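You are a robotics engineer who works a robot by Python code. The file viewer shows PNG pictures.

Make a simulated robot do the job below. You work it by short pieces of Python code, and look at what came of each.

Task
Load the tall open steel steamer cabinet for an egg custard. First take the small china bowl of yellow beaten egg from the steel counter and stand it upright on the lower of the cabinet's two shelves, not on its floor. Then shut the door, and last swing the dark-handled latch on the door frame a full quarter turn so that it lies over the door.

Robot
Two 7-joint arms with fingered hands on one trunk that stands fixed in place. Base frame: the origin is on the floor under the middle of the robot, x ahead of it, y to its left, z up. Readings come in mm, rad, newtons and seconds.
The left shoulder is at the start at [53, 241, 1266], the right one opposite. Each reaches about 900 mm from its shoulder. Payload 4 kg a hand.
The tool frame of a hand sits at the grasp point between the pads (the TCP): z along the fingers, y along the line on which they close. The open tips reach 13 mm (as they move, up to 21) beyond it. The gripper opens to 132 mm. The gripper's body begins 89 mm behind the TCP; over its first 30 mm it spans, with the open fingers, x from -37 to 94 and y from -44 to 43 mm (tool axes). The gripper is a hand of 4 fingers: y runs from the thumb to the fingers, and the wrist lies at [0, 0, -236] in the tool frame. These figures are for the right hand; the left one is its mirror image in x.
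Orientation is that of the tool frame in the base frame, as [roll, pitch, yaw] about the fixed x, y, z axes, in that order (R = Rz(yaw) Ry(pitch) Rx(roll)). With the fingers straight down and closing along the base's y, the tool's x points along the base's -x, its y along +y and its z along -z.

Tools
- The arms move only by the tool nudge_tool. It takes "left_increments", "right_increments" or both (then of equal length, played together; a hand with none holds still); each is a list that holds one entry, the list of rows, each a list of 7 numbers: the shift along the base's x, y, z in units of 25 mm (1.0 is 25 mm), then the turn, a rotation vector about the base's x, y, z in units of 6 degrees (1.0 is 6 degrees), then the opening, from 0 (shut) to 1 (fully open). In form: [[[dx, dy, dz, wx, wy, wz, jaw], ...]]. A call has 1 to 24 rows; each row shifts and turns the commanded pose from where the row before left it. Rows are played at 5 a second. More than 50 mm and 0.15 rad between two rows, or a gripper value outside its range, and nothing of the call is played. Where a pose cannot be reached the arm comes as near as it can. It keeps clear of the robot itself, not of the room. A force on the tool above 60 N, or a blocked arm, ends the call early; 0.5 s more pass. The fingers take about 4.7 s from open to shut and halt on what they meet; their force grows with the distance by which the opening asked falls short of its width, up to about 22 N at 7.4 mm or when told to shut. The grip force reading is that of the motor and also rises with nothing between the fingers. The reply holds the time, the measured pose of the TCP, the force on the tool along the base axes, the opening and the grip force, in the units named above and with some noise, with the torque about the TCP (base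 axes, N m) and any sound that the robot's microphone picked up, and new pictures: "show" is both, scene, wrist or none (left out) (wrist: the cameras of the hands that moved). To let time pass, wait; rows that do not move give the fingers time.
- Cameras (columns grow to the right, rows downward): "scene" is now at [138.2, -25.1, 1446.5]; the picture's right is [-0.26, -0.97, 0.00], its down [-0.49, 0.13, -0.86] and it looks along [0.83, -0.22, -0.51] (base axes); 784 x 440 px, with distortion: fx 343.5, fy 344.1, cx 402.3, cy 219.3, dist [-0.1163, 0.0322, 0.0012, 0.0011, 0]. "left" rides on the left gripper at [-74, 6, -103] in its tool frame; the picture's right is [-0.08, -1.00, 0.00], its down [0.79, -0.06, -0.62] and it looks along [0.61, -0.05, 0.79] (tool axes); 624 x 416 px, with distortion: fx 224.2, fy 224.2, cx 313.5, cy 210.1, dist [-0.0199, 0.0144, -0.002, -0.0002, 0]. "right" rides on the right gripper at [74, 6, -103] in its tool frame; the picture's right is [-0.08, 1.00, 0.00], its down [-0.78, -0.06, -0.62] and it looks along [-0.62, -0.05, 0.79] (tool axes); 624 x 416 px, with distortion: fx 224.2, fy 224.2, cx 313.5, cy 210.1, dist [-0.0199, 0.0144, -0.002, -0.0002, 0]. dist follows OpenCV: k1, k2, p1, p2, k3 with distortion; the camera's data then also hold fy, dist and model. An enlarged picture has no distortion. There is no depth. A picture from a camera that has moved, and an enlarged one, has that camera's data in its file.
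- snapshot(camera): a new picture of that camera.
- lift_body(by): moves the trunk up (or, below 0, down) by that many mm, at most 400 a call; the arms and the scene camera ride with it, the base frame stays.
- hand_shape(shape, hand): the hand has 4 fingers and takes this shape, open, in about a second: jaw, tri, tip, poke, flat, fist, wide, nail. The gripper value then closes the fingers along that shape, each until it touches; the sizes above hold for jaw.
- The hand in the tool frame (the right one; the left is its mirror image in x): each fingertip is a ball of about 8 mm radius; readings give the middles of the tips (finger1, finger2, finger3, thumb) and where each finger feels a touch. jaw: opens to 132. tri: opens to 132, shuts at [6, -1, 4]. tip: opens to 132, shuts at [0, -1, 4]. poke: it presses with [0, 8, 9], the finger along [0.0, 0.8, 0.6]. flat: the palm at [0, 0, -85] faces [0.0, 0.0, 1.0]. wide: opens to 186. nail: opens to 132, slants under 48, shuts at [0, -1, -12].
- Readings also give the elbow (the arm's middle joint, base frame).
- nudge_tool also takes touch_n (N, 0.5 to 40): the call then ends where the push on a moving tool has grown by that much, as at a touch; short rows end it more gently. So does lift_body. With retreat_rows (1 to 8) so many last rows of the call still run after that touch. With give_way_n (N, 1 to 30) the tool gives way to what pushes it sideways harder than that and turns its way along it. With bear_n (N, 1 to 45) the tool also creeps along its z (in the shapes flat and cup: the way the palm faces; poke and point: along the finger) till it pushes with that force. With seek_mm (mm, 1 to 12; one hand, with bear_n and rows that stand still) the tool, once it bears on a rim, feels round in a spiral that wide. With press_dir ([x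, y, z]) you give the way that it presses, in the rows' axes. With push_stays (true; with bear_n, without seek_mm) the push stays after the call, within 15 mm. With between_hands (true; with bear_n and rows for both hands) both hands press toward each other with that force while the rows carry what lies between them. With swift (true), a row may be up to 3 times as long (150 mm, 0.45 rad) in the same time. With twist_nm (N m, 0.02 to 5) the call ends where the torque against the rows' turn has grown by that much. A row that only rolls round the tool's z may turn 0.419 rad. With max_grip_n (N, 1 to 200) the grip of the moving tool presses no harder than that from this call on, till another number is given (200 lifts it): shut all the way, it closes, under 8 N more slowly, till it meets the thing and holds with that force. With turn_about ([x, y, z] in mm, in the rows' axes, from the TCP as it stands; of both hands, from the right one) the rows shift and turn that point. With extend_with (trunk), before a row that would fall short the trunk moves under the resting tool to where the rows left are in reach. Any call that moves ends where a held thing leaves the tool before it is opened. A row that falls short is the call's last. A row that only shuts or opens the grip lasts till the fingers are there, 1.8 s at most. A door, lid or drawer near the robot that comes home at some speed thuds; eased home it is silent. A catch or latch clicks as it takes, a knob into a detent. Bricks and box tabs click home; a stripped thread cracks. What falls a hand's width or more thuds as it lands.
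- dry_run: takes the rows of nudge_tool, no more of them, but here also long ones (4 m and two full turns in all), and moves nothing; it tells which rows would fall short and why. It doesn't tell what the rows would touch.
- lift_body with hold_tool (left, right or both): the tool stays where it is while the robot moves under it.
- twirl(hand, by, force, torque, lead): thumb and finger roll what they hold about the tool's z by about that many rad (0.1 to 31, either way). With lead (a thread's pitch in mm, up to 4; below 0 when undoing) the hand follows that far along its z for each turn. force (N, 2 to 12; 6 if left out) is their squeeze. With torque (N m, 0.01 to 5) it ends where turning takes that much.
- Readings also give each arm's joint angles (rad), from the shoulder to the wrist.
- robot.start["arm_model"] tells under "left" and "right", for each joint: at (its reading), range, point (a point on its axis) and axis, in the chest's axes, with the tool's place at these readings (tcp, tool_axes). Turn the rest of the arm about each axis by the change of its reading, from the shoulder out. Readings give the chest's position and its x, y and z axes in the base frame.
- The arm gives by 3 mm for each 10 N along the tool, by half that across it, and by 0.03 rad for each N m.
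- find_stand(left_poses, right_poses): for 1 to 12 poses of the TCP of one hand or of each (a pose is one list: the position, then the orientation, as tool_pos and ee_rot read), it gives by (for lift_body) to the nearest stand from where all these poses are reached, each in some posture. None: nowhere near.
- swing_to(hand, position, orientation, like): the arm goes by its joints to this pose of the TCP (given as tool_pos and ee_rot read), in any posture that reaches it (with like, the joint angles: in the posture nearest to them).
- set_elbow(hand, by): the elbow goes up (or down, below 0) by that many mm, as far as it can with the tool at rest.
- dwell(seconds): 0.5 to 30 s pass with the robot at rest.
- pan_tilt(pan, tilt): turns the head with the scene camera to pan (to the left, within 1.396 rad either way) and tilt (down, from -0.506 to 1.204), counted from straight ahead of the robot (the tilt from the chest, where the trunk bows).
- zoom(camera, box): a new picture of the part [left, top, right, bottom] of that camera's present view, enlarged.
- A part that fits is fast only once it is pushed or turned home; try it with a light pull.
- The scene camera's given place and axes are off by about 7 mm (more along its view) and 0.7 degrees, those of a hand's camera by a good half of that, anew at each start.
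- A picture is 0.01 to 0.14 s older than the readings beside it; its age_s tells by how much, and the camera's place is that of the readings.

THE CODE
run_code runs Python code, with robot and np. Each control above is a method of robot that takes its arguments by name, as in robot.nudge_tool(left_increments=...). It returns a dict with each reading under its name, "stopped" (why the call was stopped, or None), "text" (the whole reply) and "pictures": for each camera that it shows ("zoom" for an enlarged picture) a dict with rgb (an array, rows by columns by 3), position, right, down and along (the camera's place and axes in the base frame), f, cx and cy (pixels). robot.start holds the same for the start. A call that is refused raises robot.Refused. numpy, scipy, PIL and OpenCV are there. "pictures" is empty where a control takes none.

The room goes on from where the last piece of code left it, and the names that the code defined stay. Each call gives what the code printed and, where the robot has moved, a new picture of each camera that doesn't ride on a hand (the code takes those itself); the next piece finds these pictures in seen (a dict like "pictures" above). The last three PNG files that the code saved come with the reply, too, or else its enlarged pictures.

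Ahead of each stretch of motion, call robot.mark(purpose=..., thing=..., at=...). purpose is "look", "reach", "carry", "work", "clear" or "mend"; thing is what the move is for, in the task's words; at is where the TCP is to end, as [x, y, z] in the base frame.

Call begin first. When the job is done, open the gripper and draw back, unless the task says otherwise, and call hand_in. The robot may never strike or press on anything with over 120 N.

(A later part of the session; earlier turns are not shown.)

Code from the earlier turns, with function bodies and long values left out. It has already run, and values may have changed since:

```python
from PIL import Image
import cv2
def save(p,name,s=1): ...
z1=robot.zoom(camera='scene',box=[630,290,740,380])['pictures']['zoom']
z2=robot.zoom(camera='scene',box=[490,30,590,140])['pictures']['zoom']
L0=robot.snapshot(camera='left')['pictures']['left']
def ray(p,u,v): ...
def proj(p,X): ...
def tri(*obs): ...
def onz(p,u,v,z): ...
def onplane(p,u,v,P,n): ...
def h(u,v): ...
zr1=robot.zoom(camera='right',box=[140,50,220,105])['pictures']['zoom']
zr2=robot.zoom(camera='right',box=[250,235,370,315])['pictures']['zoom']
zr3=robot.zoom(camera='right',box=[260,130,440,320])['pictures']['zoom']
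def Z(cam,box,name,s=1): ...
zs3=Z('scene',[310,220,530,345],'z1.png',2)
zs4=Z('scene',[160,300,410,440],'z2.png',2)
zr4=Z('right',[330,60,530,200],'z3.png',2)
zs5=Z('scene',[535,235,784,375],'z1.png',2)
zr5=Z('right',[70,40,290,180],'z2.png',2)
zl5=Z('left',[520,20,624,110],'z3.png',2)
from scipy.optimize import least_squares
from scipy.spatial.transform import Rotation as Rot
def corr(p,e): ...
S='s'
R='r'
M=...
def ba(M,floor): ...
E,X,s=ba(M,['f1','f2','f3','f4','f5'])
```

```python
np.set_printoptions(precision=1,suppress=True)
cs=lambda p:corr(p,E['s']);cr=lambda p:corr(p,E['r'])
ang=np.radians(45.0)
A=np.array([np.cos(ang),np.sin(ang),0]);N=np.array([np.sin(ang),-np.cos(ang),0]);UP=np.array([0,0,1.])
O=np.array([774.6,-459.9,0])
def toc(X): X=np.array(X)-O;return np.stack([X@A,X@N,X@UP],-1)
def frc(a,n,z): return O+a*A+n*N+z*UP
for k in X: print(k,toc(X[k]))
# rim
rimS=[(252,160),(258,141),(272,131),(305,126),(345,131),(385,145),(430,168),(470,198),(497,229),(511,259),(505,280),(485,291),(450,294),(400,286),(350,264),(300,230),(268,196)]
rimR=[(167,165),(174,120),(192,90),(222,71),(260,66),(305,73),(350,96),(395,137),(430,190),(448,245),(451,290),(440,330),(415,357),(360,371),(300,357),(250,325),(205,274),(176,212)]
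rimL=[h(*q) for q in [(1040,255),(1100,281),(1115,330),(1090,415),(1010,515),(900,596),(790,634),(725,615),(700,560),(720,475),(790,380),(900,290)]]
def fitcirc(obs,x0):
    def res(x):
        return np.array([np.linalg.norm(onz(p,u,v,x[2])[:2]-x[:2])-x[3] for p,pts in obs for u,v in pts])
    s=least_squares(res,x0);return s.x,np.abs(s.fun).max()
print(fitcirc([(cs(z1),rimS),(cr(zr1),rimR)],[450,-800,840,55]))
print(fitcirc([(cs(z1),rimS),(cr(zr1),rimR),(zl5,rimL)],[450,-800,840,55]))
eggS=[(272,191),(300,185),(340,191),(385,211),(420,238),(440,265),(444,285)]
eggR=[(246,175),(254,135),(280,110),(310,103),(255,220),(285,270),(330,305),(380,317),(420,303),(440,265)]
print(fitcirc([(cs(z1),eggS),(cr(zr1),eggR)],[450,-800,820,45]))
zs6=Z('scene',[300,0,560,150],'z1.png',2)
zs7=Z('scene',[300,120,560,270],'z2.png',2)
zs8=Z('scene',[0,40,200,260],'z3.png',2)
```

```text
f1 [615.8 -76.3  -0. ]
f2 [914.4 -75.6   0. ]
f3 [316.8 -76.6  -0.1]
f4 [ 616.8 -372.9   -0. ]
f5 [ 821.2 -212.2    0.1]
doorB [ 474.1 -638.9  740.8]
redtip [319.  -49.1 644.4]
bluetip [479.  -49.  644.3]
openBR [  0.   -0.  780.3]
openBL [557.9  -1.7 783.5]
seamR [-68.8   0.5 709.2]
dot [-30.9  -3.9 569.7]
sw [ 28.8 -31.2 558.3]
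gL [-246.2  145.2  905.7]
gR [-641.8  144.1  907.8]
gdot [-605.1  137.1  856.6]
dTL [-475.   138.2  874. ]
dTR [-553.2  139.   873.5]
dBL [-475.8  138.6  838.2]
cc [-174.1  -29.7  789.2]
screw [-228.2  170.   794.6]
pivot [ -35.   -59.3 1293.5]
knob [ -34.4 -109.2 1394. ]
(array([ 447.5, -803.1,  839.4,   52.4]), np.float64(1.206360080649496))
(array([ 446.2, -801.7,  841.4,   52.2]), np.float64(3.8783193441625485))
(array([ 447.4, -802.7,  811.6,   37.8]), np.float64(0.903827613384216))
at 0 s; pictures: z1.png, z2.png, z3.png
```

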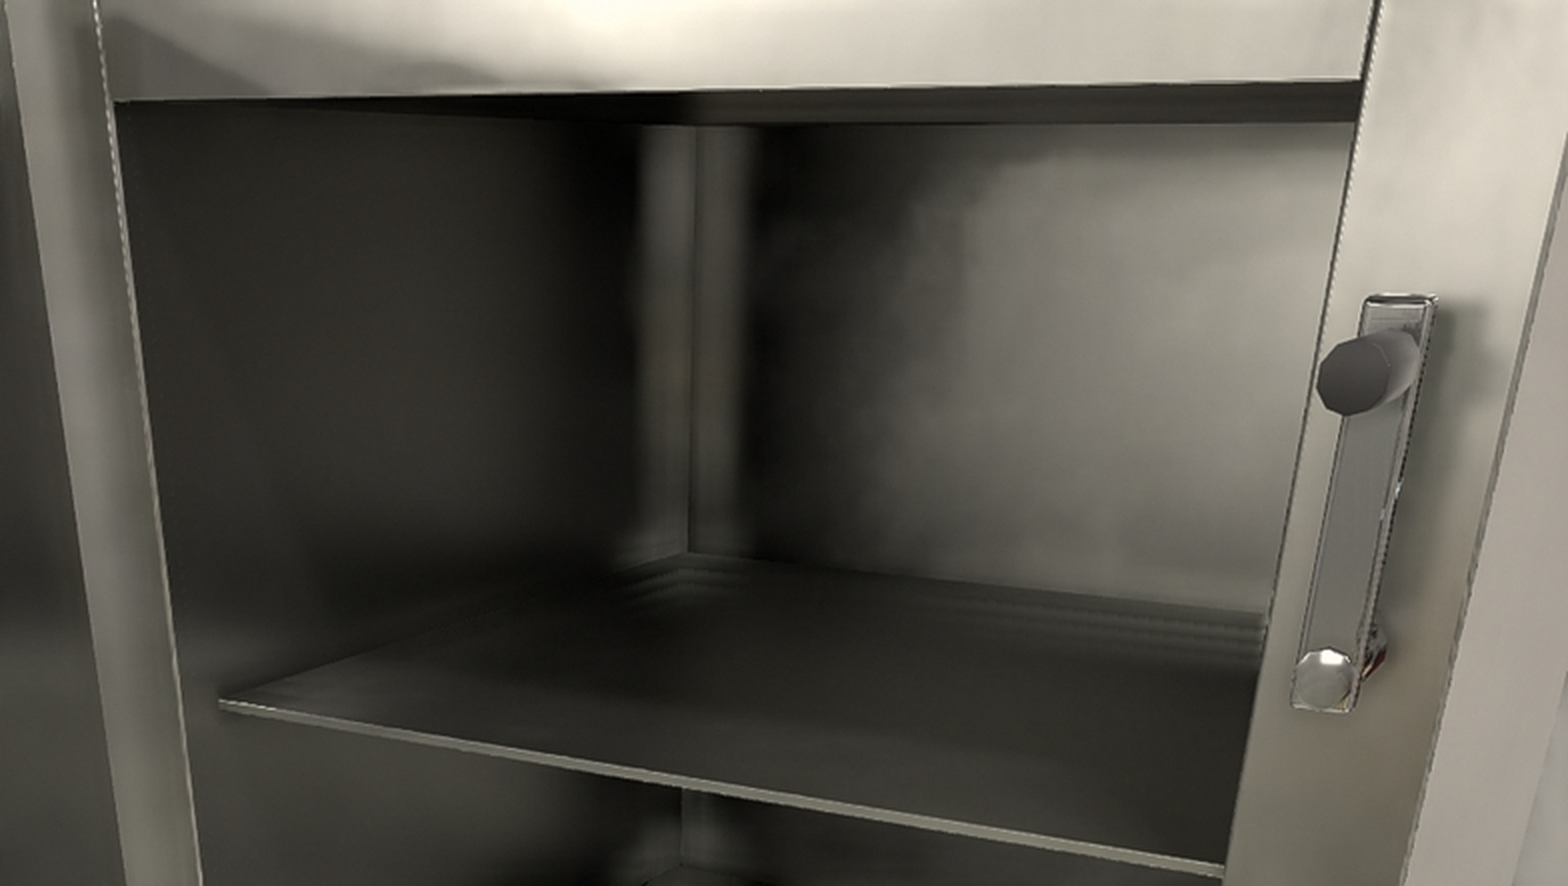

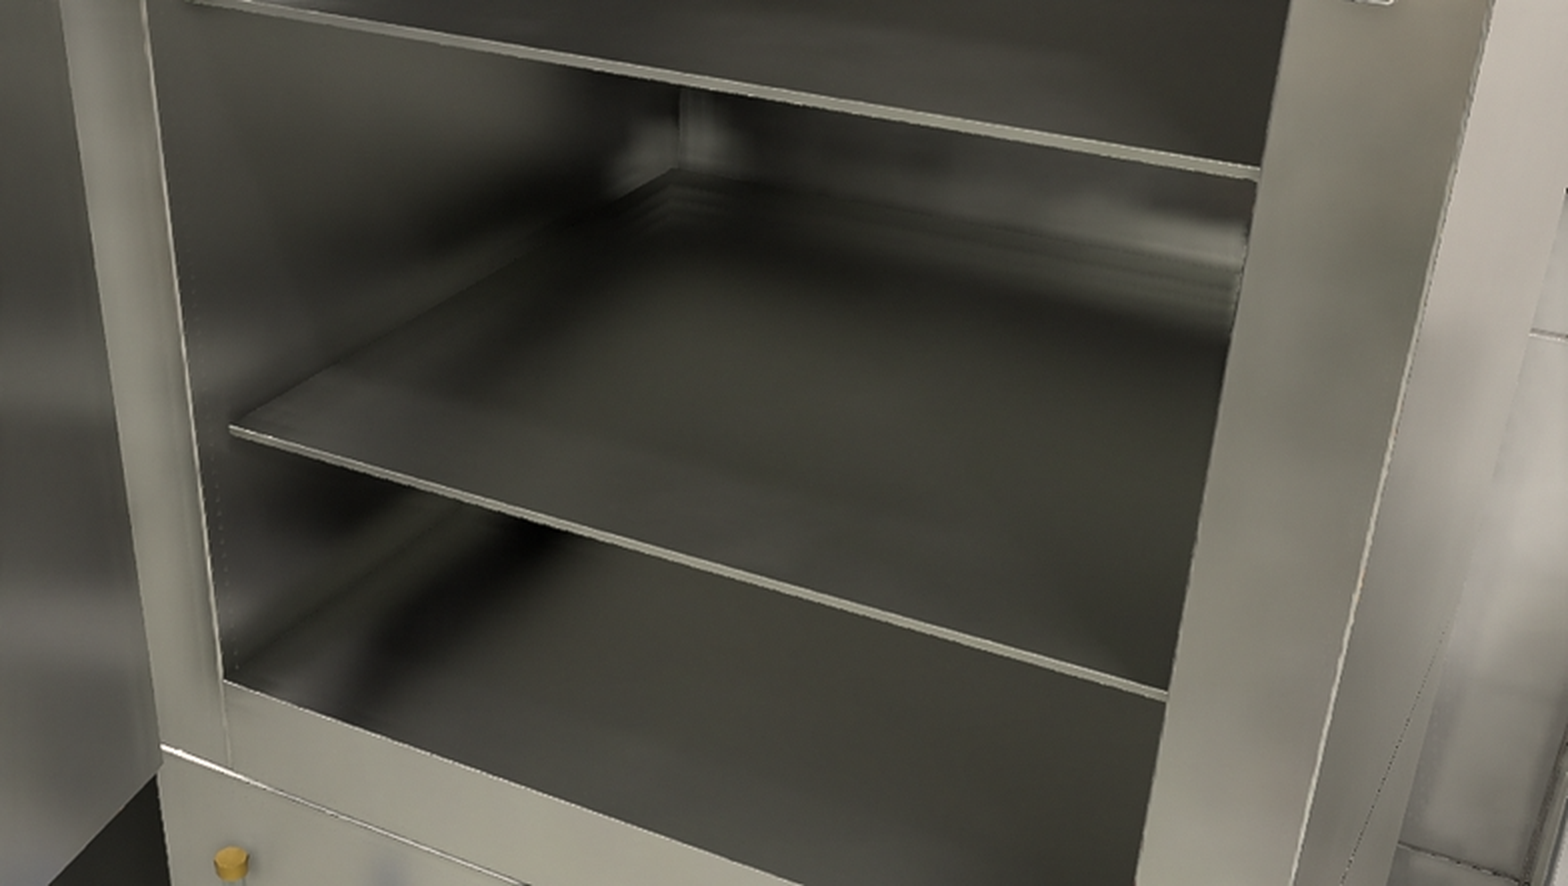

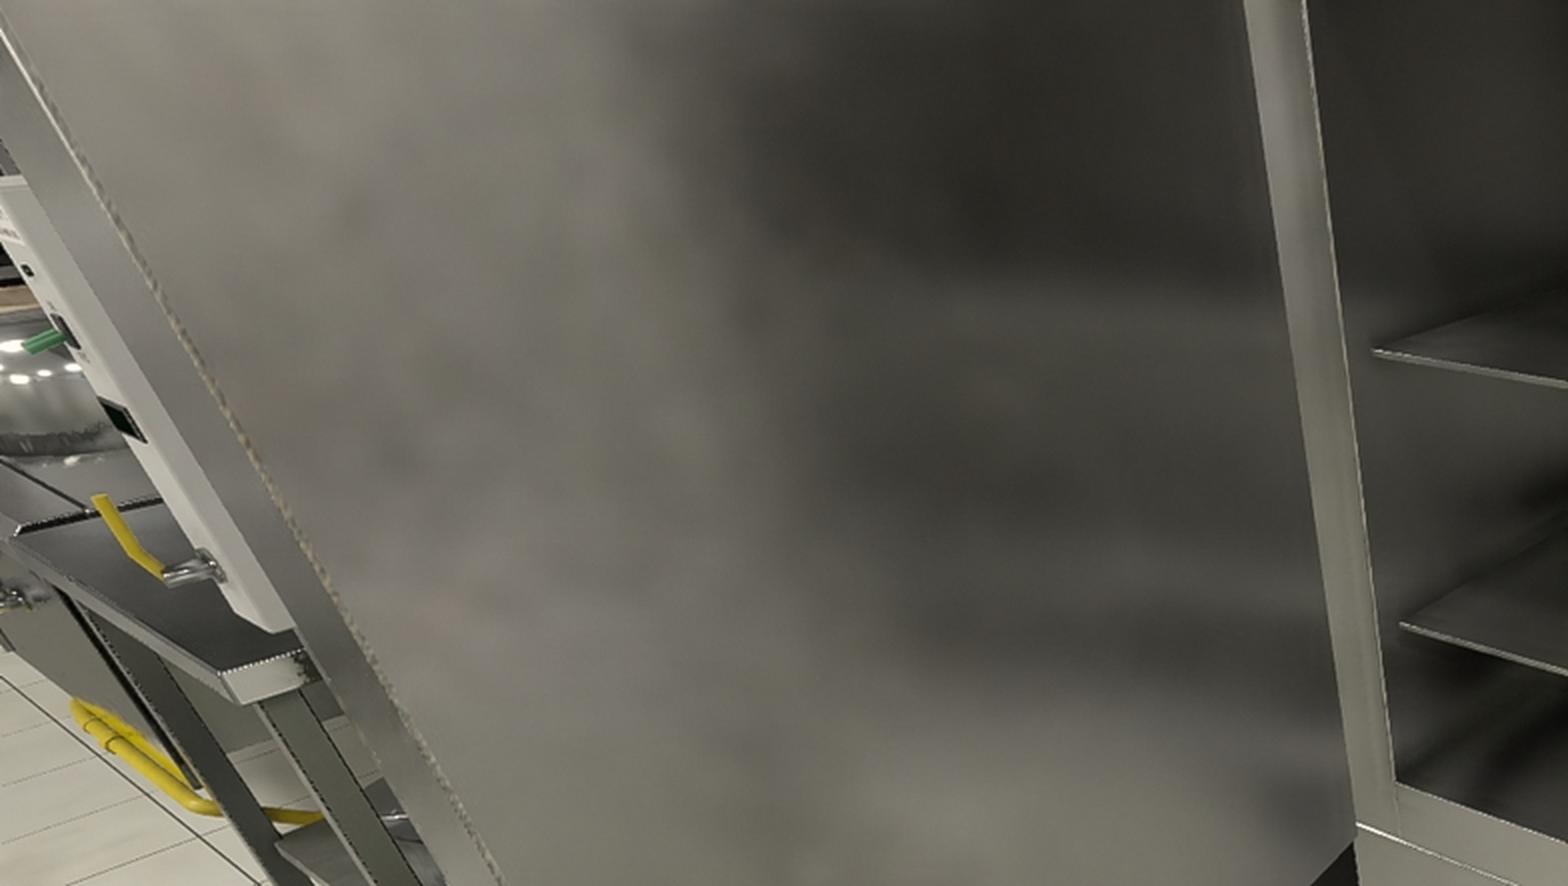

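```python
def onA(p,uv,a): return toc(onplane(p,*uv,frc(a,0,0),A))
def onN(p,uv,n): return toc(onplane(p,*uv,frc(0,n,0),N))
print('low shelf L',toc(tri((cs(zs7),*h(230,427)),(cr(zr3),*h(829,553)))[0]), onA(cs(zs7),h(230,427),558))
print('low back',onA(cs(zs7),h(676,168),558))
print('up shelf L',onA(cs(zs6),h(220,701),558),onA(cs(zs6),h(221,709),558),onA(cs(zs6),h(688,552),558))
print('top',onN(cs(zs6),h(115,101),-1),onN(cs(zs6),h(1360,80),0))
print('shelfR',onN(cs(zs7),h(1167,691),30),onN(cs(zs7),h(1260,168),30),onN(cr(zr3),h(428,273),30))
print('seamL',onN(cs(zs7),h(161,746),-1))
for p,uv in [(zs7,(162,768)),(zs7,(50,884)),(zs4,(737,73)),(zs4,(372,440)),(zs4,(216,599)),(zs4,(142,566))]:
    print('door',toc(onz(cs(p),*h(*uv),740.8)),onz(cs(p),*h(*uv),740.8))
for uv in [(1140,315),(960,478)]: print(toc(onz(cr(zr4),*h(*uv),740.8)))
# latch
for uv in [(336,137),(385,137),(360,110),(360,164)]: print('knob',onN(cs(z2),uv,-109))
for uv in [(369,83),(416,83),(319,362),(358,364)]: print('bar',onN(cs(z2),uv,-56))
for uv in [(275,312),(192,143),(262,378)]: print('r',onA(cr(zr2),uv,-34.5))
print('shoulders',toc([53,241,1266]),toc([53,-241,1266]),'bowl',toc([447.5,-803,839]))
print(toc(robot.start['left_tool_pos']),toc(robot.start['right_tool_pos']))
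print('griddle handle',toc(tri((cs(zs5),*h(745,145)),(cr(zr5),*h(598,592)))[0]),toc(tri((cs(zs5),*h(1090,222)),(cr(zr5),*h(350,450)))[0]))
for uv in [(81,468),(700,692),(1240,884)]: print('edge',onN(cs(zs5),h(*uv),-29.7))
for uv in [(1157,524),(800,245),(490,3)]: print('edge',onN(cr(zr5),h(*uv),-29.7))
```

```text
low shelf L [558.2  28.3 942.6] [558.   28.6 942. ]
low back [558.  577.6 937.6]
up shelf L [ 558.    29.5 1192.1] [ 558.    29.6 1187.7] [ 558.   581.9 1189.3]
top [ 555.9   -1.  1473. ] [   0.4   -0.  1474.4]
shelfR [  5.2  30.  941.6] [   5.    30.  1192.3] [ 23.3  30.  937.4]
seamL [618.5  -1.  711.6]
door [572.2 -48.5 740.8] [1144.9  -21.   740.8]
door [ 552.8 -164.7  740.8] [1049.    47.5  740.8]
door [ 515.1 -355.8  740.8] [887.3 155.9 740.8]
door [ 484.8 -569.2  740.8] [714.9 285.3 740.8]
door [ 474.1 -638.9  740.8] [658.1 327.1 740.8]
door [ 511.4 -645.5  740.8] [679.8 358.1 740.8]
[ 474.2 -638.9  740.8]
[ 494.3 -520.1  740.8]
knob [ -23.8 -109.  1393.6]
knob [ -45.  -109.  1394.6]
knob [ -32.1 -109.  1404.9]
knob [ -36.5 -109.  1383.1]
bar [ -24.4  -56.  1413. ]
bar [ -45.6  -56.  1413.6]
bar [ -25.5  -56.  1281.1]
bar [ -45.3  -56.  1282.6]
r [ -34.5  -55.1 1395.6]
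r [ -34.5    6.8 1289.9]
r [ -34.5  -49.7 1415.7]
shoulders [  -14.6 -1005.9  1266. ] [-355.5 -665.  1266. ] bowl [-473.9   11.3  839. ]
[  59.1 -603.9 1495.5] [-198.1 -269.9 1498.2]
griddle handle [-388.6  126.1  957.1] [-505.1  131.   959.1]
edge [-173.7  -29.7  789.4]
edge [-416.8  -29.7  788.6]
edge [-585.8  -29.7  789.7]
edge [-174.4  -29.7  789.2]
edge [-413.   -29.7  790.9]
edge [-577.5  -29.7  792.4]
at 0 s; pictures: none, as the robot has not moved
```

```python
def Rtool(yaw,pitch,roll=0):
    # z points along heading yaw, pitched down; x up at roll 0
    y,p=np.radians([yaw,pitch])
    z=np.array([np.cos(y)*np.cos(p),np.sin(y)*np.cos(p),-np.sin(p)])
    x=np.array([np.cos(y)*np.sin(p),np.sin(y)*np.sin(p),np.cos(p)])
    return np.stack([x,np.cross(z,x),z],1)@Rot.from_euler('z',roll,degrees=True).as_matrix()
def rpy(Rm): return [float(v) for v in Rot.from_matrix(Rm).as_euler('xyz')]
def pose(P,Rm): return [float(v) for v in P]+rpy(Rm)
r=robot.find_stand(right_poses=[pose(frc(100,100,975),Rtool(-15,30))]);print(r)
for pit in (15,30,45):
    for a,n in [(90,70),(100,100),(130,130),(160,160),(200,200)]:
        r=robot.find_stand(right_poses=[pose(frc(a,n,975),Rtool(-15,pit))])
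        print(pit,a,n,r['text'][:200])
```

```text
{'stopped': None, 'text': 'by: -200.0', 'by': -200.0, 'pictures': {}}
15 90 70 by: -200.0
15 100 100 by: -200.0
15 130 130 by: -200.0
15 160 160 by: None
15 200 200 by: None
30 90 70 by: -200.0
30 100 100 by: -200.0
30 130 130 by: -200.0
30 160 160 by: None
30 200 200 by: None
45 90 70 by: -200.0
45 100 100 by: -200.0
45 130 130 by: None
45 160 160 by: None
45 200 200 by: None
at 0 s; pictures: scene
```

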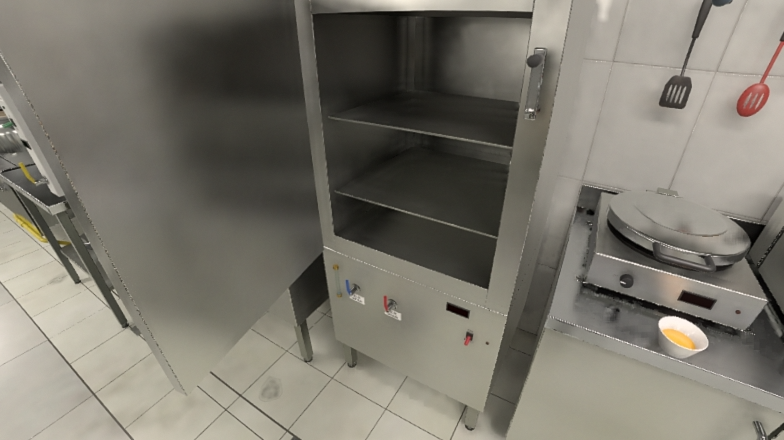

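```python
fs=lambda **k:robot.find_stand(**k)['by']
for pit in (30,35,40,45,50):
    print(pit,[(n,fs(right_poses=[pose(frc(110,n,972),Rtool(-15,pit))])) for n in (0,30,60,90,105,120,135,150,165,180)])
for yaw in (-55,-45,-35):
    print('bowl',yaw,[fs(right_poses=[pose([447.5,-803,820],Rtool(yaw,pit))]) for pit in (30,40,45,50)])
for z in (1000,1150,1300):
    print('left door',z,[(n,fs(left_poses=[pose(frc(40,n,z),Rtool(-42,0,180))])) for n in (-200,-150,-120,-90,-60,-45,-30,-10)])
print('latch',[fs(right_poses=[pose(frc(-35,-90,1394),Rtool(-45,0,ro)),pose(frc(65,-90,1294),Rtool(-45,0,ro-90))]) for ro in (0,90,-90,180)])
```

```text
30 [(0, -200.0), (30, -200.0), (60, -200.0), (90, -200.0), (105, -200.0), (120, -200.0), (135, -200.0), (150, None), (165, None), (180, None)]
35 [(0, -200.0), (30, -200.0), (60, -200.0), (90, -200.0), (105, -200.0), (120, -200.0), (135, None), (150, None), (165, None), (180, None)]
40 [(0, -200.0), (30, -200.0), (60, -200.0), (90, -200.0), (105, -200.0), (120, None), (135, None), (150, None), (165, None), (180, None)]
45 [(0, -200.0), (30, -200.0), (60, -200.0), (90, -200.0), (105, None), (120, None), (135, None), (150, None), (165, None), (180, None)]
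50 [(0, -200.0), (30, -200.0), (60, -200.0), (90, None), (105, None), (120, None), (135, None), (150, None), (165, None), (180, None)]
bowl -55 [-100.0, -100.0, -100.0, -200.0]
bowl -45 [-100.0, -100.0, -100.0, -200.0]
bowl -35 [-100.0, -200.0, -200.0, -200.0]
code10:8: UserWarning: Gimbal lock detected. Setting third angle to zero since it is not possible to uniquely determine all angles.
  print('left door',z,[(n,fs(left_poses=[pose(frc(40,n,z),Rtool(-42,0,180))])) for n in (-200,-150,-120,-90,-60,-45,-30,-10)])
left door 1000 [(-200, -200.0), (-150, None), (-120, None), (-90, None), (-60, None), (-45, None), (-30, None), (-10, None)]
left door 1150 [(-200, -200.0), (-150, -200.0), (-120, None), (-90, None), (-60, None), (-45, None), (-30, None), (-10, None)]
left door 1300 [(-200, -100.0), (-150, None), (-120, None), (-90, None), (-60, None), (-45, None), (-30, None), (-10, None)]
code10:9: UserWarning: Gimbal lock detected. Setting third angle to zero since it is not possible to uniquely determine all angles.
  print('latch',[fs(right_poses=[pose(frc(-35,-90,1394),Rtool(-45,0,ro)),pose(frc(65,-90,1294),Rtool(-45,0,ro-90))]) for ro in (0,90,-90,180)])
latch [-100.0, -100.0, -100.0, -100.0]
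at 0 s; pictures: scene
```

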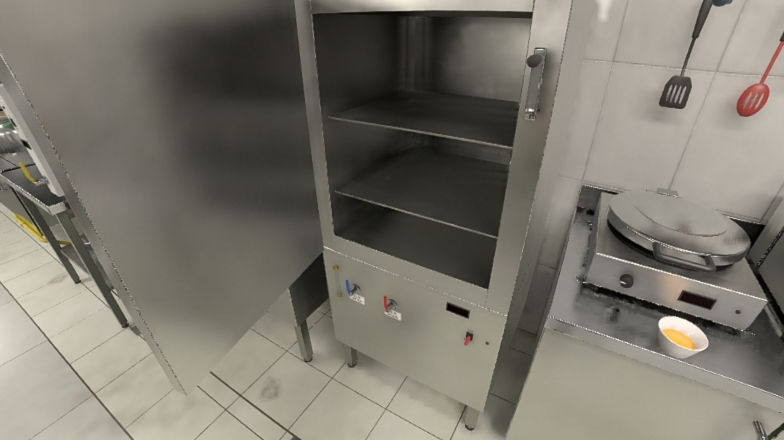

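```python
import warnings,time;warnings.filterwarnings('ignore')
t=time.time()
sh=np.array([53,-241,1266.])
for el in (0,-20,-40,-60):
    d=np.array([np.cos(np.radians(el)),0,np.sin(np.radians(el))])
    out=[];last='x'
    for L in range(780,1240,10):
        b=fs(right_poses=[pose(sh+d*L,Rtool(0,-el+0.01))])
        if b!=last: out.append((L,b));last=b
        if b is None: break
    print(el,out,time.time()-t)
```

```text
0 [(780, -100.0), (800, -200.0), (940, None)] 2.681380033493042
-20 [(780, -100.0), (840, -200.0), (1020, None)] 7.018693923950195
-40 [(780, -100.0), (870, -200.0), (1080, None)] 11.738499164581299
-60 [(780, -100.0), (880, -200.0), (1100, None)] 16.841384410858154
at 0 s; pictures: scene
```

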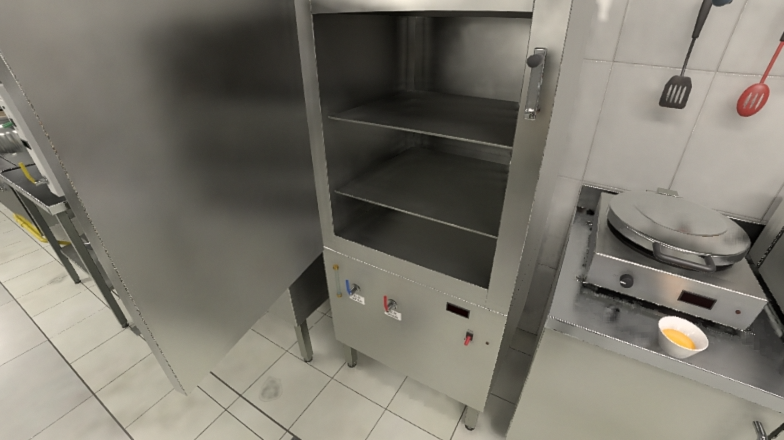

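```python
AM=robot.start['arm_model']
CH0=(np.array(robot.start['chest position']),np.array(robot.start['chest axes']).T)
def fk(hand,q,ch=CH0):
    m=AM[hand];Rm=np.eye(3);t=np.zeros(3);pts=[]
    for i in range(7):
        p=np.array(m['point'][i]);ax=np.array(m['axis'][i]);ax=ax/np.linalg.norm(ax)
        pts.append(Rm@p+t)
        Ri=cv2.Rodrigues(ax*(q[i]-m['at'][i]))[0]
        t=t+Rm@(p-Ri@p);Rm=Rm@Ri
    P=Rm@np.array(m['tcp'])+t;T=Rm@np.array(m['tool_axes']).T
    return ch[0]+ch[1]@P,ch[1]@T,np.array([ch[0]+ch[1]@p for p in pts])
def ik(hand,P,Rm,q0,ch=CH0,w=2.,qp=None):
    rg=np.array(AM[hand]['range']);qp=q0 if qp is None else qp
    def res(q):
        p,T,_=fk(hand,q,ch)
        return np.r_[p-P,300*Rot.from_matrix(T@Rm.T).as_rotvec(),w*(q-qp)]
    s=least_squares(res,np.clip(q0,rg[:,0]+.02,rg[:,1]-.02),bounds=(rg[:,0]+.01,rg[:,1]-.01))
    return s.x,np.linalg.norm(s.fun[:6])
np.set_printoptions(precision=2,suppress=True,linewidth=160)
for hd in ('left','right'):
    print(fk(hd,robot.start[hd+'_joint angles'])[0]);print(*fk(hd,np.zeros(7)),sep='\n')
print('table',onz(L0,75,220,850),onz(L0,280,325,850),onz(L0,247,140,0))
# bowl silhouette
def circ(c,r,z,n=90):
    t=np.linspace(0,2*np.pi,n);return np.stack([c[0]+r*np.cos(t),c[1]+r*np.sin(t),np.full(n,z)],1)
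def draw(p,pc,curves,name,s=2):
    im=cv2.resize(p['rgb'],None,fx=s,fy=s,interpolation=cv2.INTER_CUBIC).copy()
    cols=[(255,0,0),(0,200,0),(0,80,255),(255,0,255),(0,255,255),(255,128,0)]
    for i,c in enumerate(curves):
        uv=(proj(pc,c)+.5)*s-.5
        if len(uv)==1: cv2.circle(im,tuple(int(round(v)) for v in uv[0]),4,cols[i%6],1)
        else: cv2.polylines(im,[np.round(uv).astype(np.int32)],False,cols[i%6],1)
    Image.fromarray(im).save(name)
B=np.array([447.5,-803.])
draw(z1,cs(z1),[circ(B,52.4,839.4),circ(B,40.5,811.6),circ(B,36,802),circ(B,25,790)],'z1.png')
```

```text
[ 388.43    8.56 1496.28]
[ 41.84 241.47 369.57]
[[-0.    1.   -0.01]
 [ 1.    0.    0.  ]
 [ 0.   -0.01 -1.  ]]
[[  52.4   170.5  1265.87]
 [  52.4   241.5  1265.87]
 [  51.16  241.44 1162.86]
 [  18.    241.49  923.02]
 [  47.19  241.53  821.31]
 [  44.65  241.5   605.87]
 [  43.95  241.47  550.87]]
[ 441.79 -408.29 1496.96]
[  42.01 -240.8   369.5 ]
[[-0.    1.   -0.01]
 [ 1.   -0.    0.  ]
 [ 0.   -0.01 -1.  ]]
[[  52.4  -169.9  1265.87]
 [  52.4  -240.9  1265.87]
 [  51.22 -240.95 1162.95]
 [  18.04 -240.88  923.05]
 [  47.25 -240.9   821.29]
 [  44.74 -240.89  605.9 ]
 [  44.12 -240.84  550.9 ]]
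table [-258.26 1012.06  850.  ] [-1180.74   126.29   850.  ] [-174.    448.59    0.  ]
at 0 s; pictures: z1.png
```

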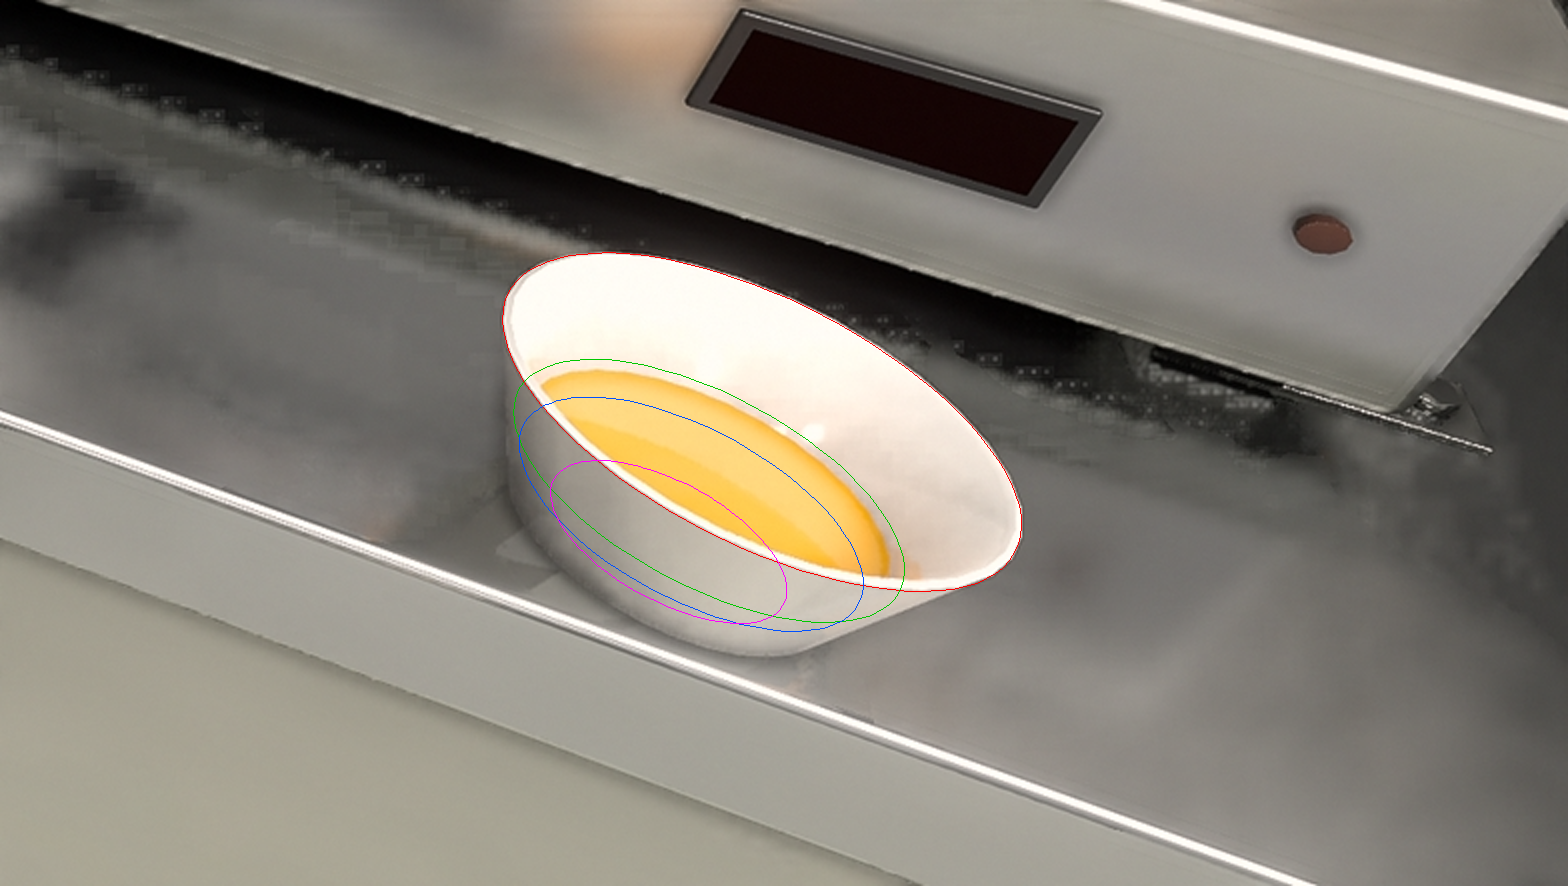

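```python
def chest(dx,dz,bow): return (CH0[0]+np.array([dx,0,dz]),Rot.from_euler('y',bow,degrees=True).as_matrix())
CHg=chest(170,-250,28)
rng=np.random.default_rng(0)
def margin(hand,q):
    rg=np.array(AM[hand]['range']);return float(np.min(np.minimum(q-rg[:,0],rg[:,1]-q)))
def allik(hand,P,Rm,ch,n=40):
    rg=np.array(AM[hand]['range']);out=[]
    for i in range(n):
        q0=rng.uniform(rg[:,0],rg[:,1]);q,e=ik(hand,P,Rm,q0,ch,w=.3)
        if e<1.5: out.append((margin(hand,q),q))
    out.sort(key=lambda a:-a[0]);return out
def show(hand,P,Rm,ch,k=8):
    for m,q in allik(hand,P,Rm,ch)[:k]: print(round(m,2),q,fk(hand,q,ch)[2][3].round())
Rg=Rtool(-60,42)
print('grasp');show('right',np.array([443,-796,828.]),Rg,CHg)
print('pre');show('right',np.array([400,-720,910.]),Rg,CHg)
print('pre0');show('right',np.array([400,-720,1160.]),Rg,CH0)
print('mid');show('right',frc(-150,-110,1000),Rtool(-40,42),CHg)
print('place');show('right',frc(170,130,980),Rtool(-25,42),CHg)
```

```text
grasp
0.53 [ 2.31  0.36 -1.41  1.93  2.33 -1.1   0.  ] [ 523. -389. 1078.]
0.48 [-0.56  0.93 -1.83  1.93 -2.39 -1.23  2.37] [  66. -534.  910.]
0.41 [ 1.83  2.16  1.6   1.93  0.86  0.89 -0.41] [  59. -543. 1045.]
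0.4 [ 2.22  2.17  1.45  1.93  0.82  1.06 -0.59] [  54. -541.  977.]
0.39 [ 2.28  2.17  1.42  1.93  0.81  1.09 -0.62] [  55. -540.  965.]
0.38 [ 1.4   2.19  1.77  1.93  0.86  0.69 -0.17] [  85. -538. 1118.]
0.34 [ 0.48  0.65 -1.98  1.93  0.31  1.66 -1.47] [ 230. -471.  750.]
0.3 [0.94 2.27 1.91 1.93 0.71 0.46 0.25] [ 143. -522. 1190.]
pre
0.28 [-0.66  0.85 -1.51  2.23  0.91  1.51 -0.74] [  33. -518.  924.]
0.28 [-0.7   0.84 -1.5   2.23  0.92  1.48 -0.72] [  29. -518.  932.]
0.28 [ 2.17  0.24 -1.74  2.23  2.23 -1.5   0.13] [ 544. -351. 1048.]
0.27 [ 2.53  2.29  1.62  2.23  0.9   1.53 -0.76] [  37. -518.  916.]
0.24 [ 2.73  2.29  1.54  2.23  0.84  1.64 -0.85] [  61. -519.  879.]
0.23 [-0.14  0.83 -1.7   2.23 -2.4  -1.78  2.16] [ 101. -515.  836.]
0.14 [ 2.83  2.3   1.5   2.23 -2.33 -1.69  2.25] [  74. -518.  862.]
0.12 [ 1.52  2.45  1.91  2.23  1.06  0.88 -0.3 ] [  14. -482. 1141.]
pre0
0.56 [ 1.49  1.82  1.8   1.95  0.87  1.37 -0.35] [  -3. -581. 1278.]
0.5 [ 2.19  1.83  1.25  1.95  0.77  1.51 -0.48] [   8. -580. 1224.]
0.43 [ 2.5   1.87  1.03  1.95  0.71  1.57 -0.56] [  18. -577. 1196.]
0.42 [ 1.02  1.88  2.15  1.95  0.93  1.25 -0.26] [  -6. -576. 1323.]
0.4 [ 1.47  0.   -1.81  1.95  2.23 -1.29  0.67] [ 394. -272. 1236.]
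0.38 [ 1.97 -0.02 -1.43  1.95  2.06 -0.84  0.35] [ 373. -264. 1390.]
0.37 [ 2.31  1.84  1.16  1.95 -2.39 -1.53  2.63] [  12. -579. 1213.]
0.37 [ 1.71 -0.03 -1.62  1.95 -1.01  1.08 -2.63] [ 393. -260. 1313.]
mid
0.16 [ 2.73  1.54  1.47  2.35  1.13  1.84 -0.28] [ 253. -583. 1029.]
0.16 [ 2.69  1.54  1.51  2.35  1.13  1.84 -0.28] [ 253. -583. 1029.]
0.16 [ 2.48  1.54  1.73  2.35  1.12  1.84 -0.28] [ 254. -583. 1027.]
0.16 [ 2.47  1.54  1.73  2.35  1.12  1.84 -0.28] [ 254. -583. 1027.]
0.16 [ 2.43  1.54  1.77  2.35  1.12  1.84 -0.28] [ 254. -583. 1027.]
0.16 [ 0.18  1.61 -2.28  2.35  1.14  1.82 -0.27] [ 249. -583. 1034.]
0.16 [ 0.06  1.6  -2.15  2.35  1.13  1.82 -0.27] [ 250. -583. 1033.]
0.16 [ 2.2   1.54  2.01  2.35  1.12  1.85 -0.28] [ 256. -583. 1025.]
place
0.76 [ 2.19  0.56  1.8   0.79  0.92  1.19 -0.88] [ 524. -397. 1052.]
0.71 [ 2.17  0.55  1.85  0.79  0.88  1.2  -0.89] [ 525. -396. 1048.]
0.59 [ 2.38  0.55  1.29  0.79 -1.86 -1.04  2.35] [ 515. -397. 1094.]
0.55 [ 2.11  0.53  2.02  0.79  0.76  1.25 -0.93] [ 528. -392. 1035.]
0.53 [ 2.1   0.53  2.03  0.79  0.75  1.25 -0.94] [ 529. -392. 1034.]
0.51 [ 2.46  0.52  1.06  0.79  1.46  0.96 -0.77] [ 512. -390. 1113.]
0.43 [ 2.53  0.48  0.82  0.79  1.66  0.86 -0.77] [ 510. -378. 1132.]
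0.38 [ 2.58  0.42  0.62  0.79 -1.3  -0.79  2.35] [ 509. -366. 1146.]
at 0 s; pictures: none, as the robot has not moved
```

```python
qn=np.array([0.5,0.7,-1.0,1.6,0.4,1.3,-1.3])
way=[('pre',np.array([400,-720,910.]),Rtool(-60,42)),('grasp',np.array([443,-796,828.]),Rtool(-60,42)),('up',frc(-400,-50,950),Rtool(-55,42)),('mid',frc(-150,-110,1000),Rtool(-38,42)),('front',frc(60,-100,1000),Rtool(-22,42)),('place',frc(140,125,980),Rtool(-20,42))]
for ch in (chest(10,-150,0),chest(80,-200,12),chest(125,-220,19),chest(170,-250,28)):
    q=qn
    for nm,P,Rm in way:
        q,e=ik('right',P,Rm,q,ch,w=.5);print(nm,q,round(e,1),round(margin('right',q),2),fk('right',q,ch)[2][3].round())
    print()
q,e=ik('right',np.array([400,-720,1130.]),Rg,qn,CH0,w=.5);print(q,e)
q0=np.array(robot.start['right_joint angles'])
for s_ in np.linspace(0,1,11):
    P,T,pt=fk('right',q0+(q-q0)*s_);print(P.round(),toc(P).round(),toc(pt[5]).round(),T[:,2])
```

```text
pre [ 0.31  0.42 -2.3   1.98 -0.08  1.67 -1.46] 0.0 0.26 [ 175. -403.  833.]
grasp [ 0.35  0.47 -2.3   1.55 -0.06  1.29 -1.45] 0.0 0.26 [ 182. -417.  845.]
up [ 0.46  0.49 -2.44  1.89 -0.07  1.72 -1.47] 0.0 0.13 [ 213. -420.  863.]
mid [ 0.89 -0.17 -2.56  1.97 -0.63  1.68 -1.87] 0.0 0.01 [ 343. -198.  921.]
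front [ 1.07 -0.36 -2.56  1.5  -0.69  1.41 -1.8 ] 0.0 0.01 [ 362. -137.  981.]
place [ 1.51  0.14 -2.35  0.18 -0.85  0.7  -1.48] 77.3 0.15 [ 400. -311. 1117.]

pre [ 0.25  0.66 -2.18  2.13  0.24  1.84 -1.28] 0.0 0.17 [ 159. -470.  806.]
grasp [ 0.27  0.64 -2.25  1.76  0.19  1.47 -1.31] 0.0 0.31 [ 167. -465.  803.]
up [ 0.4   0.78 -2.35  2.05  0.29  1.89 -1.24] 0.0 0.12 [ 196. -497.  841.]
mid [ 1.19 -0.16 -2.56  2.17 -0.71  1.91 -2.06] 0.0 0.01 [ 431. -204.  894.]
front [ 1.33 -0.39 -2.56  1.75 -0.72  1.64 -1.96] 14.3 0.01 [ 434. -126.  943.]
place [ 1.82  0.16 -2.4   0.18 -0.81  0.88 -1.49] 19.6 0.15 [ 466. -316. 1098.]

pre [ 0.2   0.72 -2.02  2.2   0.41  1.88 -1.23] 0.0 0.12 [ 159. -489.  801.]
grasp [ 0.22  0.69 -2.14  1.86  0.33  1.52 -1.27] 0.0 0.43 [ 165. -479.  791.]
up [ 0.32  0.87 -2.17  2.12  0.47  1.92 -1.16] 0.0 0.08 [ 192. -520.  839.]
mid [-0.08  1.67 -2.36  2.28  1.05  1.64 -0.23] 0.0 0.21 [ 218. -581. 1080.]
front [-0.47  2.22 -2.19  1.93  1.15  1.23 -0.14] 0.0 0.34 [ 353. -499. 1185.]
place [-1.08  2.56 -1.57  0.73  1.16  0.98 -0.98] 6.5 0.01 [ 475. -405. 1086.]

pre [ 0.19  0.79 -1.81  2.23  0.59  1.93 -1.19] 0.0 0.08 [ 162. -506.  794.]
grasp [ 0.2   0.74 -1.98  1.93  0.47  1.57 -1.24] 0.0 0.44 [ 166. -494.  779.]
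up [ 0.28  0.96 -1.94  2.16  0.65  1.96 -1.11] 0.0 0.04 [ 195. -538.  835.]
mid [ 0.06  1.58 -2.14  2.35  1.14  1.81 -0.32] 0.0 0.16 [ 247. -584. 1026.]
front [-0.29  2.12 -2.06  2.05  1.19  1.39 -0.18] 0.0 0.44 [ 372. -519. 1142.]
place [-0.67  2.45 -1.97  0.99  1.37  0.96 -0.82] 0.0 0.12 [ 484. -438. 1108.]

[ 0.38  0.62 -2.42  1.96  0.01  1.83 -1.35] 0.0018671735031137496
[ 442. -408. 1497.] [-199. -272. 1497.] [-199. -272. 1733.] [ 0.  0. -1.]
[ 498. -535. 1366.] [-249. -143. 1366.] [-208. -166. 1598.] [-0.06 -0.19 -0.98]
[ 481. -666. 1253.] [-353.  -61. 1253.] [-252. -105. 1462.] [-0.17 -0.43 -0.88]
[ 416. -786. 1189.] [-484.  -23. 1189.] [-322.  -86. 1350.] [-0.3  -0.67 -0.68]
[ 341. -877. 1186.] [-602.  -12. 1186.] [-402. -100. 1276.] [-0.34 -0.86 -0.38]
[ 292. -931. 1227.] [-674.   -9. 1227.] [-473. -132. 1245.] [-0.23 -0.97 -0.07]
[ 289. -944. 1281.] [-685.   -1. 1281.] [-521. -168. 1250.] [ 0.01 -0.99  0.13]
[ 328. -920. 1310.] [-641.   10. 1310.] [-535. -198. 1276.] [ 0.31 -0.94  0.15]
[ 382. -868. 1291.] [-566.   11. 1291.] [-514. -219. 1301.] [ 0.53 -0.85 -0.04]
[ 415. -798. 1224.] [-494.  -16. 1224.] [-465. -234. 1309.] [ 0.57 -0.74 -0.36]
[ 400. -720. 1130.] [-449.  -81. 1130.] [-403. -251. 1288.] [ 0.37 -0.64 -0.67]
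at 0 s; pictures: none, as the robot has not moved
```

```python
def swivel(hand,pt):
    S_,E_,W_=pt[1],pt[3],pt[5];u=(W_-S_)/np.linalg.norm(W_-S_)
    up=UP-u*(u@UP);up/=np.linalg.norm(up);out=np.cross(u,up)*(1 if hand=='right' else -1)
    return np.arctan2((E_-S_)@out,(E_-S_)@up)
def iks(hand,P,Rm,sw,q0,ch):
    rg=np.array(AM[hand]['range'])
    def res(q):
        p,T,pt=fk(hand,q,ch);d=(swivel(hand,pt)-np.radians(sw)+np.pi)%(2*np.pi)-np.pi
        return np.r_[p-P,300*cv2.Rodrigues(T@Rm.T)[0][:,0],30*d]
    s=least_squares(res,np.clip(q0,rg[:,0]+.02,rg[:,1]-.02),bounds=(rg[:,0]+.01,rg[:,1]-.01),max_nfev=60)
    return s.x,np.linalg.norm(s.fun)
CHg=chest(145,-230,23)
for sw in (-30,0,30,50,70):
    q=np.array([2.4,1.0,0.,1.9,1.5,.5,-.8]);print('swivel',sw)
    for nm,P,Rm in way:
        q,e=iks('right',P,Rm,sw,q,CHg);print(nm,q,round(e,1),round(margin('right',q),2),fk('right',q,CHg)[2][3].round())
```

```text
swivel -30
pre [ 2.94  0.25 -1.32  2.22 -0.92  0.67  2.63] 0.0 0.02 [ 385. -354. 1293.]
grasp [ 2.76  0.52 -1.14  1.89 -0.75  0.61  2.58] 0.0 0.21 [ 406. -434. 1220.]
up [ 2.96  0.13 -1.28  2.15 -1.12  0.61  2.85] 0.4 0.01 [ 389. -315. 1304.]
mid [ 2.96 -0.39 -1.    2.36 -1.06  0.68  2.99] 35.6 0.01 [ 390. -134. 1292.]
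front [ 2.96 -0.39 -0.53  2.   -0.94  0.38  2.99] 54.2 0.01 [ 396. -124. 1283.]
place [ 2.49  0.02 -0.61  0.83  0.68 -0.54  1.37] 0.0 0.42 [ 507. -264. 1175.]
swivel 0
pre [ 2.96  0.25 -1.32  2.22 -0.9   0.65  2.61] 15.2 0.01 [ 382. -356. 1295.]
grasp [ 2.96  0.6  -1.09  1.89 -0.62  0.48  2.27] 8.4 0.01 [ 356. -457. 1244.]
up [ 2.96  0.13 -1.28  2.15 -1.11  0.6   2.85] 16.1 0.01 [ 389. -315. 1304.]
mid [ 2.96 -0.39 -1.    2.36 -1.06  0.68  2.99] 41.4 0.01 [ 390. -134. 1292.]
front [ 2.96 -0.39 -0.53  2.   -0.94  0.38  2.99] 57.0 0.01 [ 396. -124. 1283.]
place [ 2.56  0.2  -0.13  0.83 -0.17 -0.49  1.79] 0.0 0.41 [ 492. -314. 1189.]
swivel 30
pre [ 2.96  0.26 -1.31  2.22 -0.9   0.65  2.61] 30.9 0.01 [ 382. -356. 1294.]
grasp [ 2.96  0.6  -1.09  1.89 -0.6   0.48  2.25] 24.0 0.01 [ 355. -458. 1243.]
up [ 2.96  0.14 -1.28  2.15 -1.11  0.6   2.84] 31.8 0.01 [ 389. -316. 1303.]
mid [ 2.96 -0.39 -1.    2.36 -1.06  0.68  2.99] 51.5 0.01 [ 390. -134. 1292.]
front [ 2.96 -0.39 -0.53  2.   -0.94  0.37  2.99] 63.7 0.01 [ 396. -124. 1283.]
place [ 2.53  0.4   0.36  0.83 -0.95 -0.6   2.15] 0.0 0.43 [ 482. -365. 1175.]
swivel 50
pre [ 2.96  0.26 -1.31  2.22  2.25 -0.65 -0.54] 41.4 0.01 [ 382. -357. 1294.]
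grasp [ 2.96  0.61 -1.08  1.89  2.55 -0.47 -0.9 ] 34.5 0.01 [ 355. -458. 1243.]
up [ 2.96  0.14 -1.28  2.15  2.04 -0.6  -0.3 ] 42.2 0.01 [ 389. -316. 1303.]
mid [ 2.96 -0.39 -1.03  2.29  1.88 -0.67  0.06] 56.4 0.01 [ 390. -134. 1292.]
front [ 2.96 -0.39 -0.59  1.88  1.59 -0.41  0.46] 61.9 0.01 [ 396. -126. 1284.]
place [ 2.46  0.52  0.72  0.83  1.8   0.74 -0.9 ] 0.0 0.51 [ 479. -393. 1152.]
swivel 70
pre [ 2.96  0.26 -1.31  2.22 -0.89  0.65  2.6 ] 51.8 0.01 [ 382. -357. 1294.]
grasp [ 2.96  0.61 -1.08  1.89 -0.58  0.47  2.23] 44.9 0.01 [ 355. -459. 1242.]
up [ 2.96  0.14 -1.27  2.15 -1.1   0.6   2.84] 52.7 0.01 [ 389. -317. 1303.]
mid [ 2.96 -0.39 -0.99  2.36 -1.06  0.68  2.99] 68.4 0.01 [ 390. -133. 1292.]
front [ 2.96 -0.39 -0.52  2.   -0.94  0.37  2.99] 76.9 0.01 [ 396. -124. 1283.]
place [ 2.33  0.6   1.1   0.83 -1.67 -0.88  2.26] 0.0 0.63 [ 480. -412. 1121.]
at 0 s; pictures: none, as the robot has not moved
```

```python
CHa=chest(10,-160,0)
for sw in (20,35,50):
    q=np.array([2.4,1.0,0.,1.9,1.5,.5,-.8]);print('swivel',sw)
    for nm,P,Rm in [('pre0',np.array([400,-720,1080.]),Rg)]+way:
        ch=CH0 if nm=='pre0' else (CHg if nm=='place' else CHa)
        q,e=iks('right',P,Rm,sw,q,ch);print(nm,q,round(e,1),round(margin('right',q),2),fk('right',q,ch)[2][3].round())
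        if nm=='pre0' and sw==35: qpre=q
q0=np.array(robot.start['right_joint angles'])
for s_ in np.linspace(0,1,11):
    P,T,pt=fk('right',q0+(qpre-q0)*s_);print(P.round(),toc(P).round(),toc(pt[5]).round(),T[:,2])
print(np.degrees(swivel('right',fk('right',q0)[2])),np.degrees(swivel('left',fk('left',robot.start['left_joint angles'])[2])))
```

```text
swivel 20
pre0 [ 2.89  0.74 -0.69  1.96  0.68  0.52  0.77] 0.0 0.07 [ 136. -488. 1491.]
pre [ 2.89  0.76 -0.72  1.98  0.61  0.54  0.83] 0.0 0.08 [ 143. -492. 1327.]
grasp [ 2.52  0.99 -0.48  1.56  0.6   0.43  0.78] 0.0 0.45 [ 188. -535. 1234.]
up [ 2.85  0.69 -0.6   1.89  0.83  0.44  0.6 ] 0.0 0.12 [ 159. -473. 1341.]
mid [ 2.71  0.44 -0.11  1.97  1.16  0.55  0.45] 0.0 0.26 [ 219. -390. 1374.]
front [ 2.37  0.28  0.21  1.5   1.54  0.48 -0.01] 0.0 0.6 [ 315. -330. 1323.]
place [ 2.55  0.34  0.19  0.83  2.42  0.55 -1.08] 0.0 0.41 [ 484. -349. 1183.]
swivel 35
pre0 [ 2.96  0.8  -0.68  1.96  0.73  0.58  0.65] 5.1 0.01 [ 119. -501. 1481.]
pre [ 2.96  0.82 -0.71  1.98  0.67  0.59  0.7 ] 5.0 0.01 [ 125. -506. 1317.]
grasp [ 2.68  1.15 -0.43  1.56  0.7   0.55  0.45] 0.0 0.29 [ 145. -559. 1209.]
up [ 2.96  0.81 -0.56  1.89  0.91  0.56  0.4 ] 2.4 0.01 [ 129. -501. 1322.]
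mid [2.72 0.65 0.04 1.97 1.14 0.75 0.29] 0.0 0.25 [ 203. -447. 1344.]
front [ 2.31  0.44  0.43  1.5   1.38  0.67 -0.05] 0.0 0.66 [ 314. -376. 1298.]
place [ 2.52  0.43  0.45  0.83  2.08  0.63 -0.96] 0.0 0.45 [ 481. -373. 1170.]
swivel 50
pre0 [ 2.96  0.81 -0.67  1.96  0.74  0.59  0.64] 12.8 0.01 [ 119. -503. 1480.]
pre [ 2.96  0.83 -0.7   1.98  0.68  0.6   0.69] 12.8 0.01 [ 125. -507. 1316.]
grasp [ 2.9   1.31 -0.45  1.56  0.73  0.68  0.2 ] 0.0 0.06 [ 107. -576. 1173.]
up [ 2.96  0.82 -0.55  1.89  0.92  0.58  0.39] 10.1 0.01 [ 129. -503. 1320.]
mid [2.68 0.86 0.23 1.97 1.09 0.96 0.16] 0.0 0.29 [ 191. -496. 1299.]
front [ 2.21  0.59  0.68  1.5   1.25  0.84 -0.12] 0.0 0.76 [ 315. -415. 1263.]
place [ 2.46  0.52  0.72  0.83  1.8   0.74 -0.9 ] 0.0 0.51 [ 479. -393. 1152.]
[ 442. -408. 1497.] [-199. -272. 1497.] [-199. -272. 1733.] [ 0.  0. -1.]
[ 480. -454. 1461.] [-204. -213. 1461.] [-240. -235. 1694.] [ 0.17  0.04 -0.98]
[ 512. -496. 1426.] [-211. -160. 1426.] [-279. -205. 1648.] [ 0.34  0.07 -0.94]
[ 538. -538. 1391.] [-223. -112. 1391.] [-313. -184. 1598.] [ 0.48  0.06 -0.87]
[ 554. -580. 1355.] [-241.  -71. 1355.] [-343. -171. 1544.] [ 0.6   0.01 -0.8 ]
[ 559. -620. 1317.] [-266.  -39. 1317.] [-368. -166. 1488.] [ 0.68 -0.07 -0.73]
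[ 552. -658. 1274.] [-297.  -18. 1274.] [-386. -169. 1432.] [ 0.72 -0.19 -0.67]
[ 532. -689. 1227.] [-334.  -10. 1227.] [-399. -179. 1378.] [ 0.7  -0.32 -0.64]
[ 499. -712. 1177.] [-373.  -17. 1177.] [-405. -197. 1326.] [ 0.63 -0.44 -0.63]
[ 454. -723. 1126.] [-412.  -41. 1126.] [-406. -221. 1279.] [ 0.52 -0.56 -0.65]
[ 401. -720. 1080.] [-448.  -81. 1080.] [-403. -250. 1238.] [ 0.37 -0.64 -0.67]
-13.248793025918143 4.111208846624947
at 0 s; pictures: none, as the robot has not moved
```

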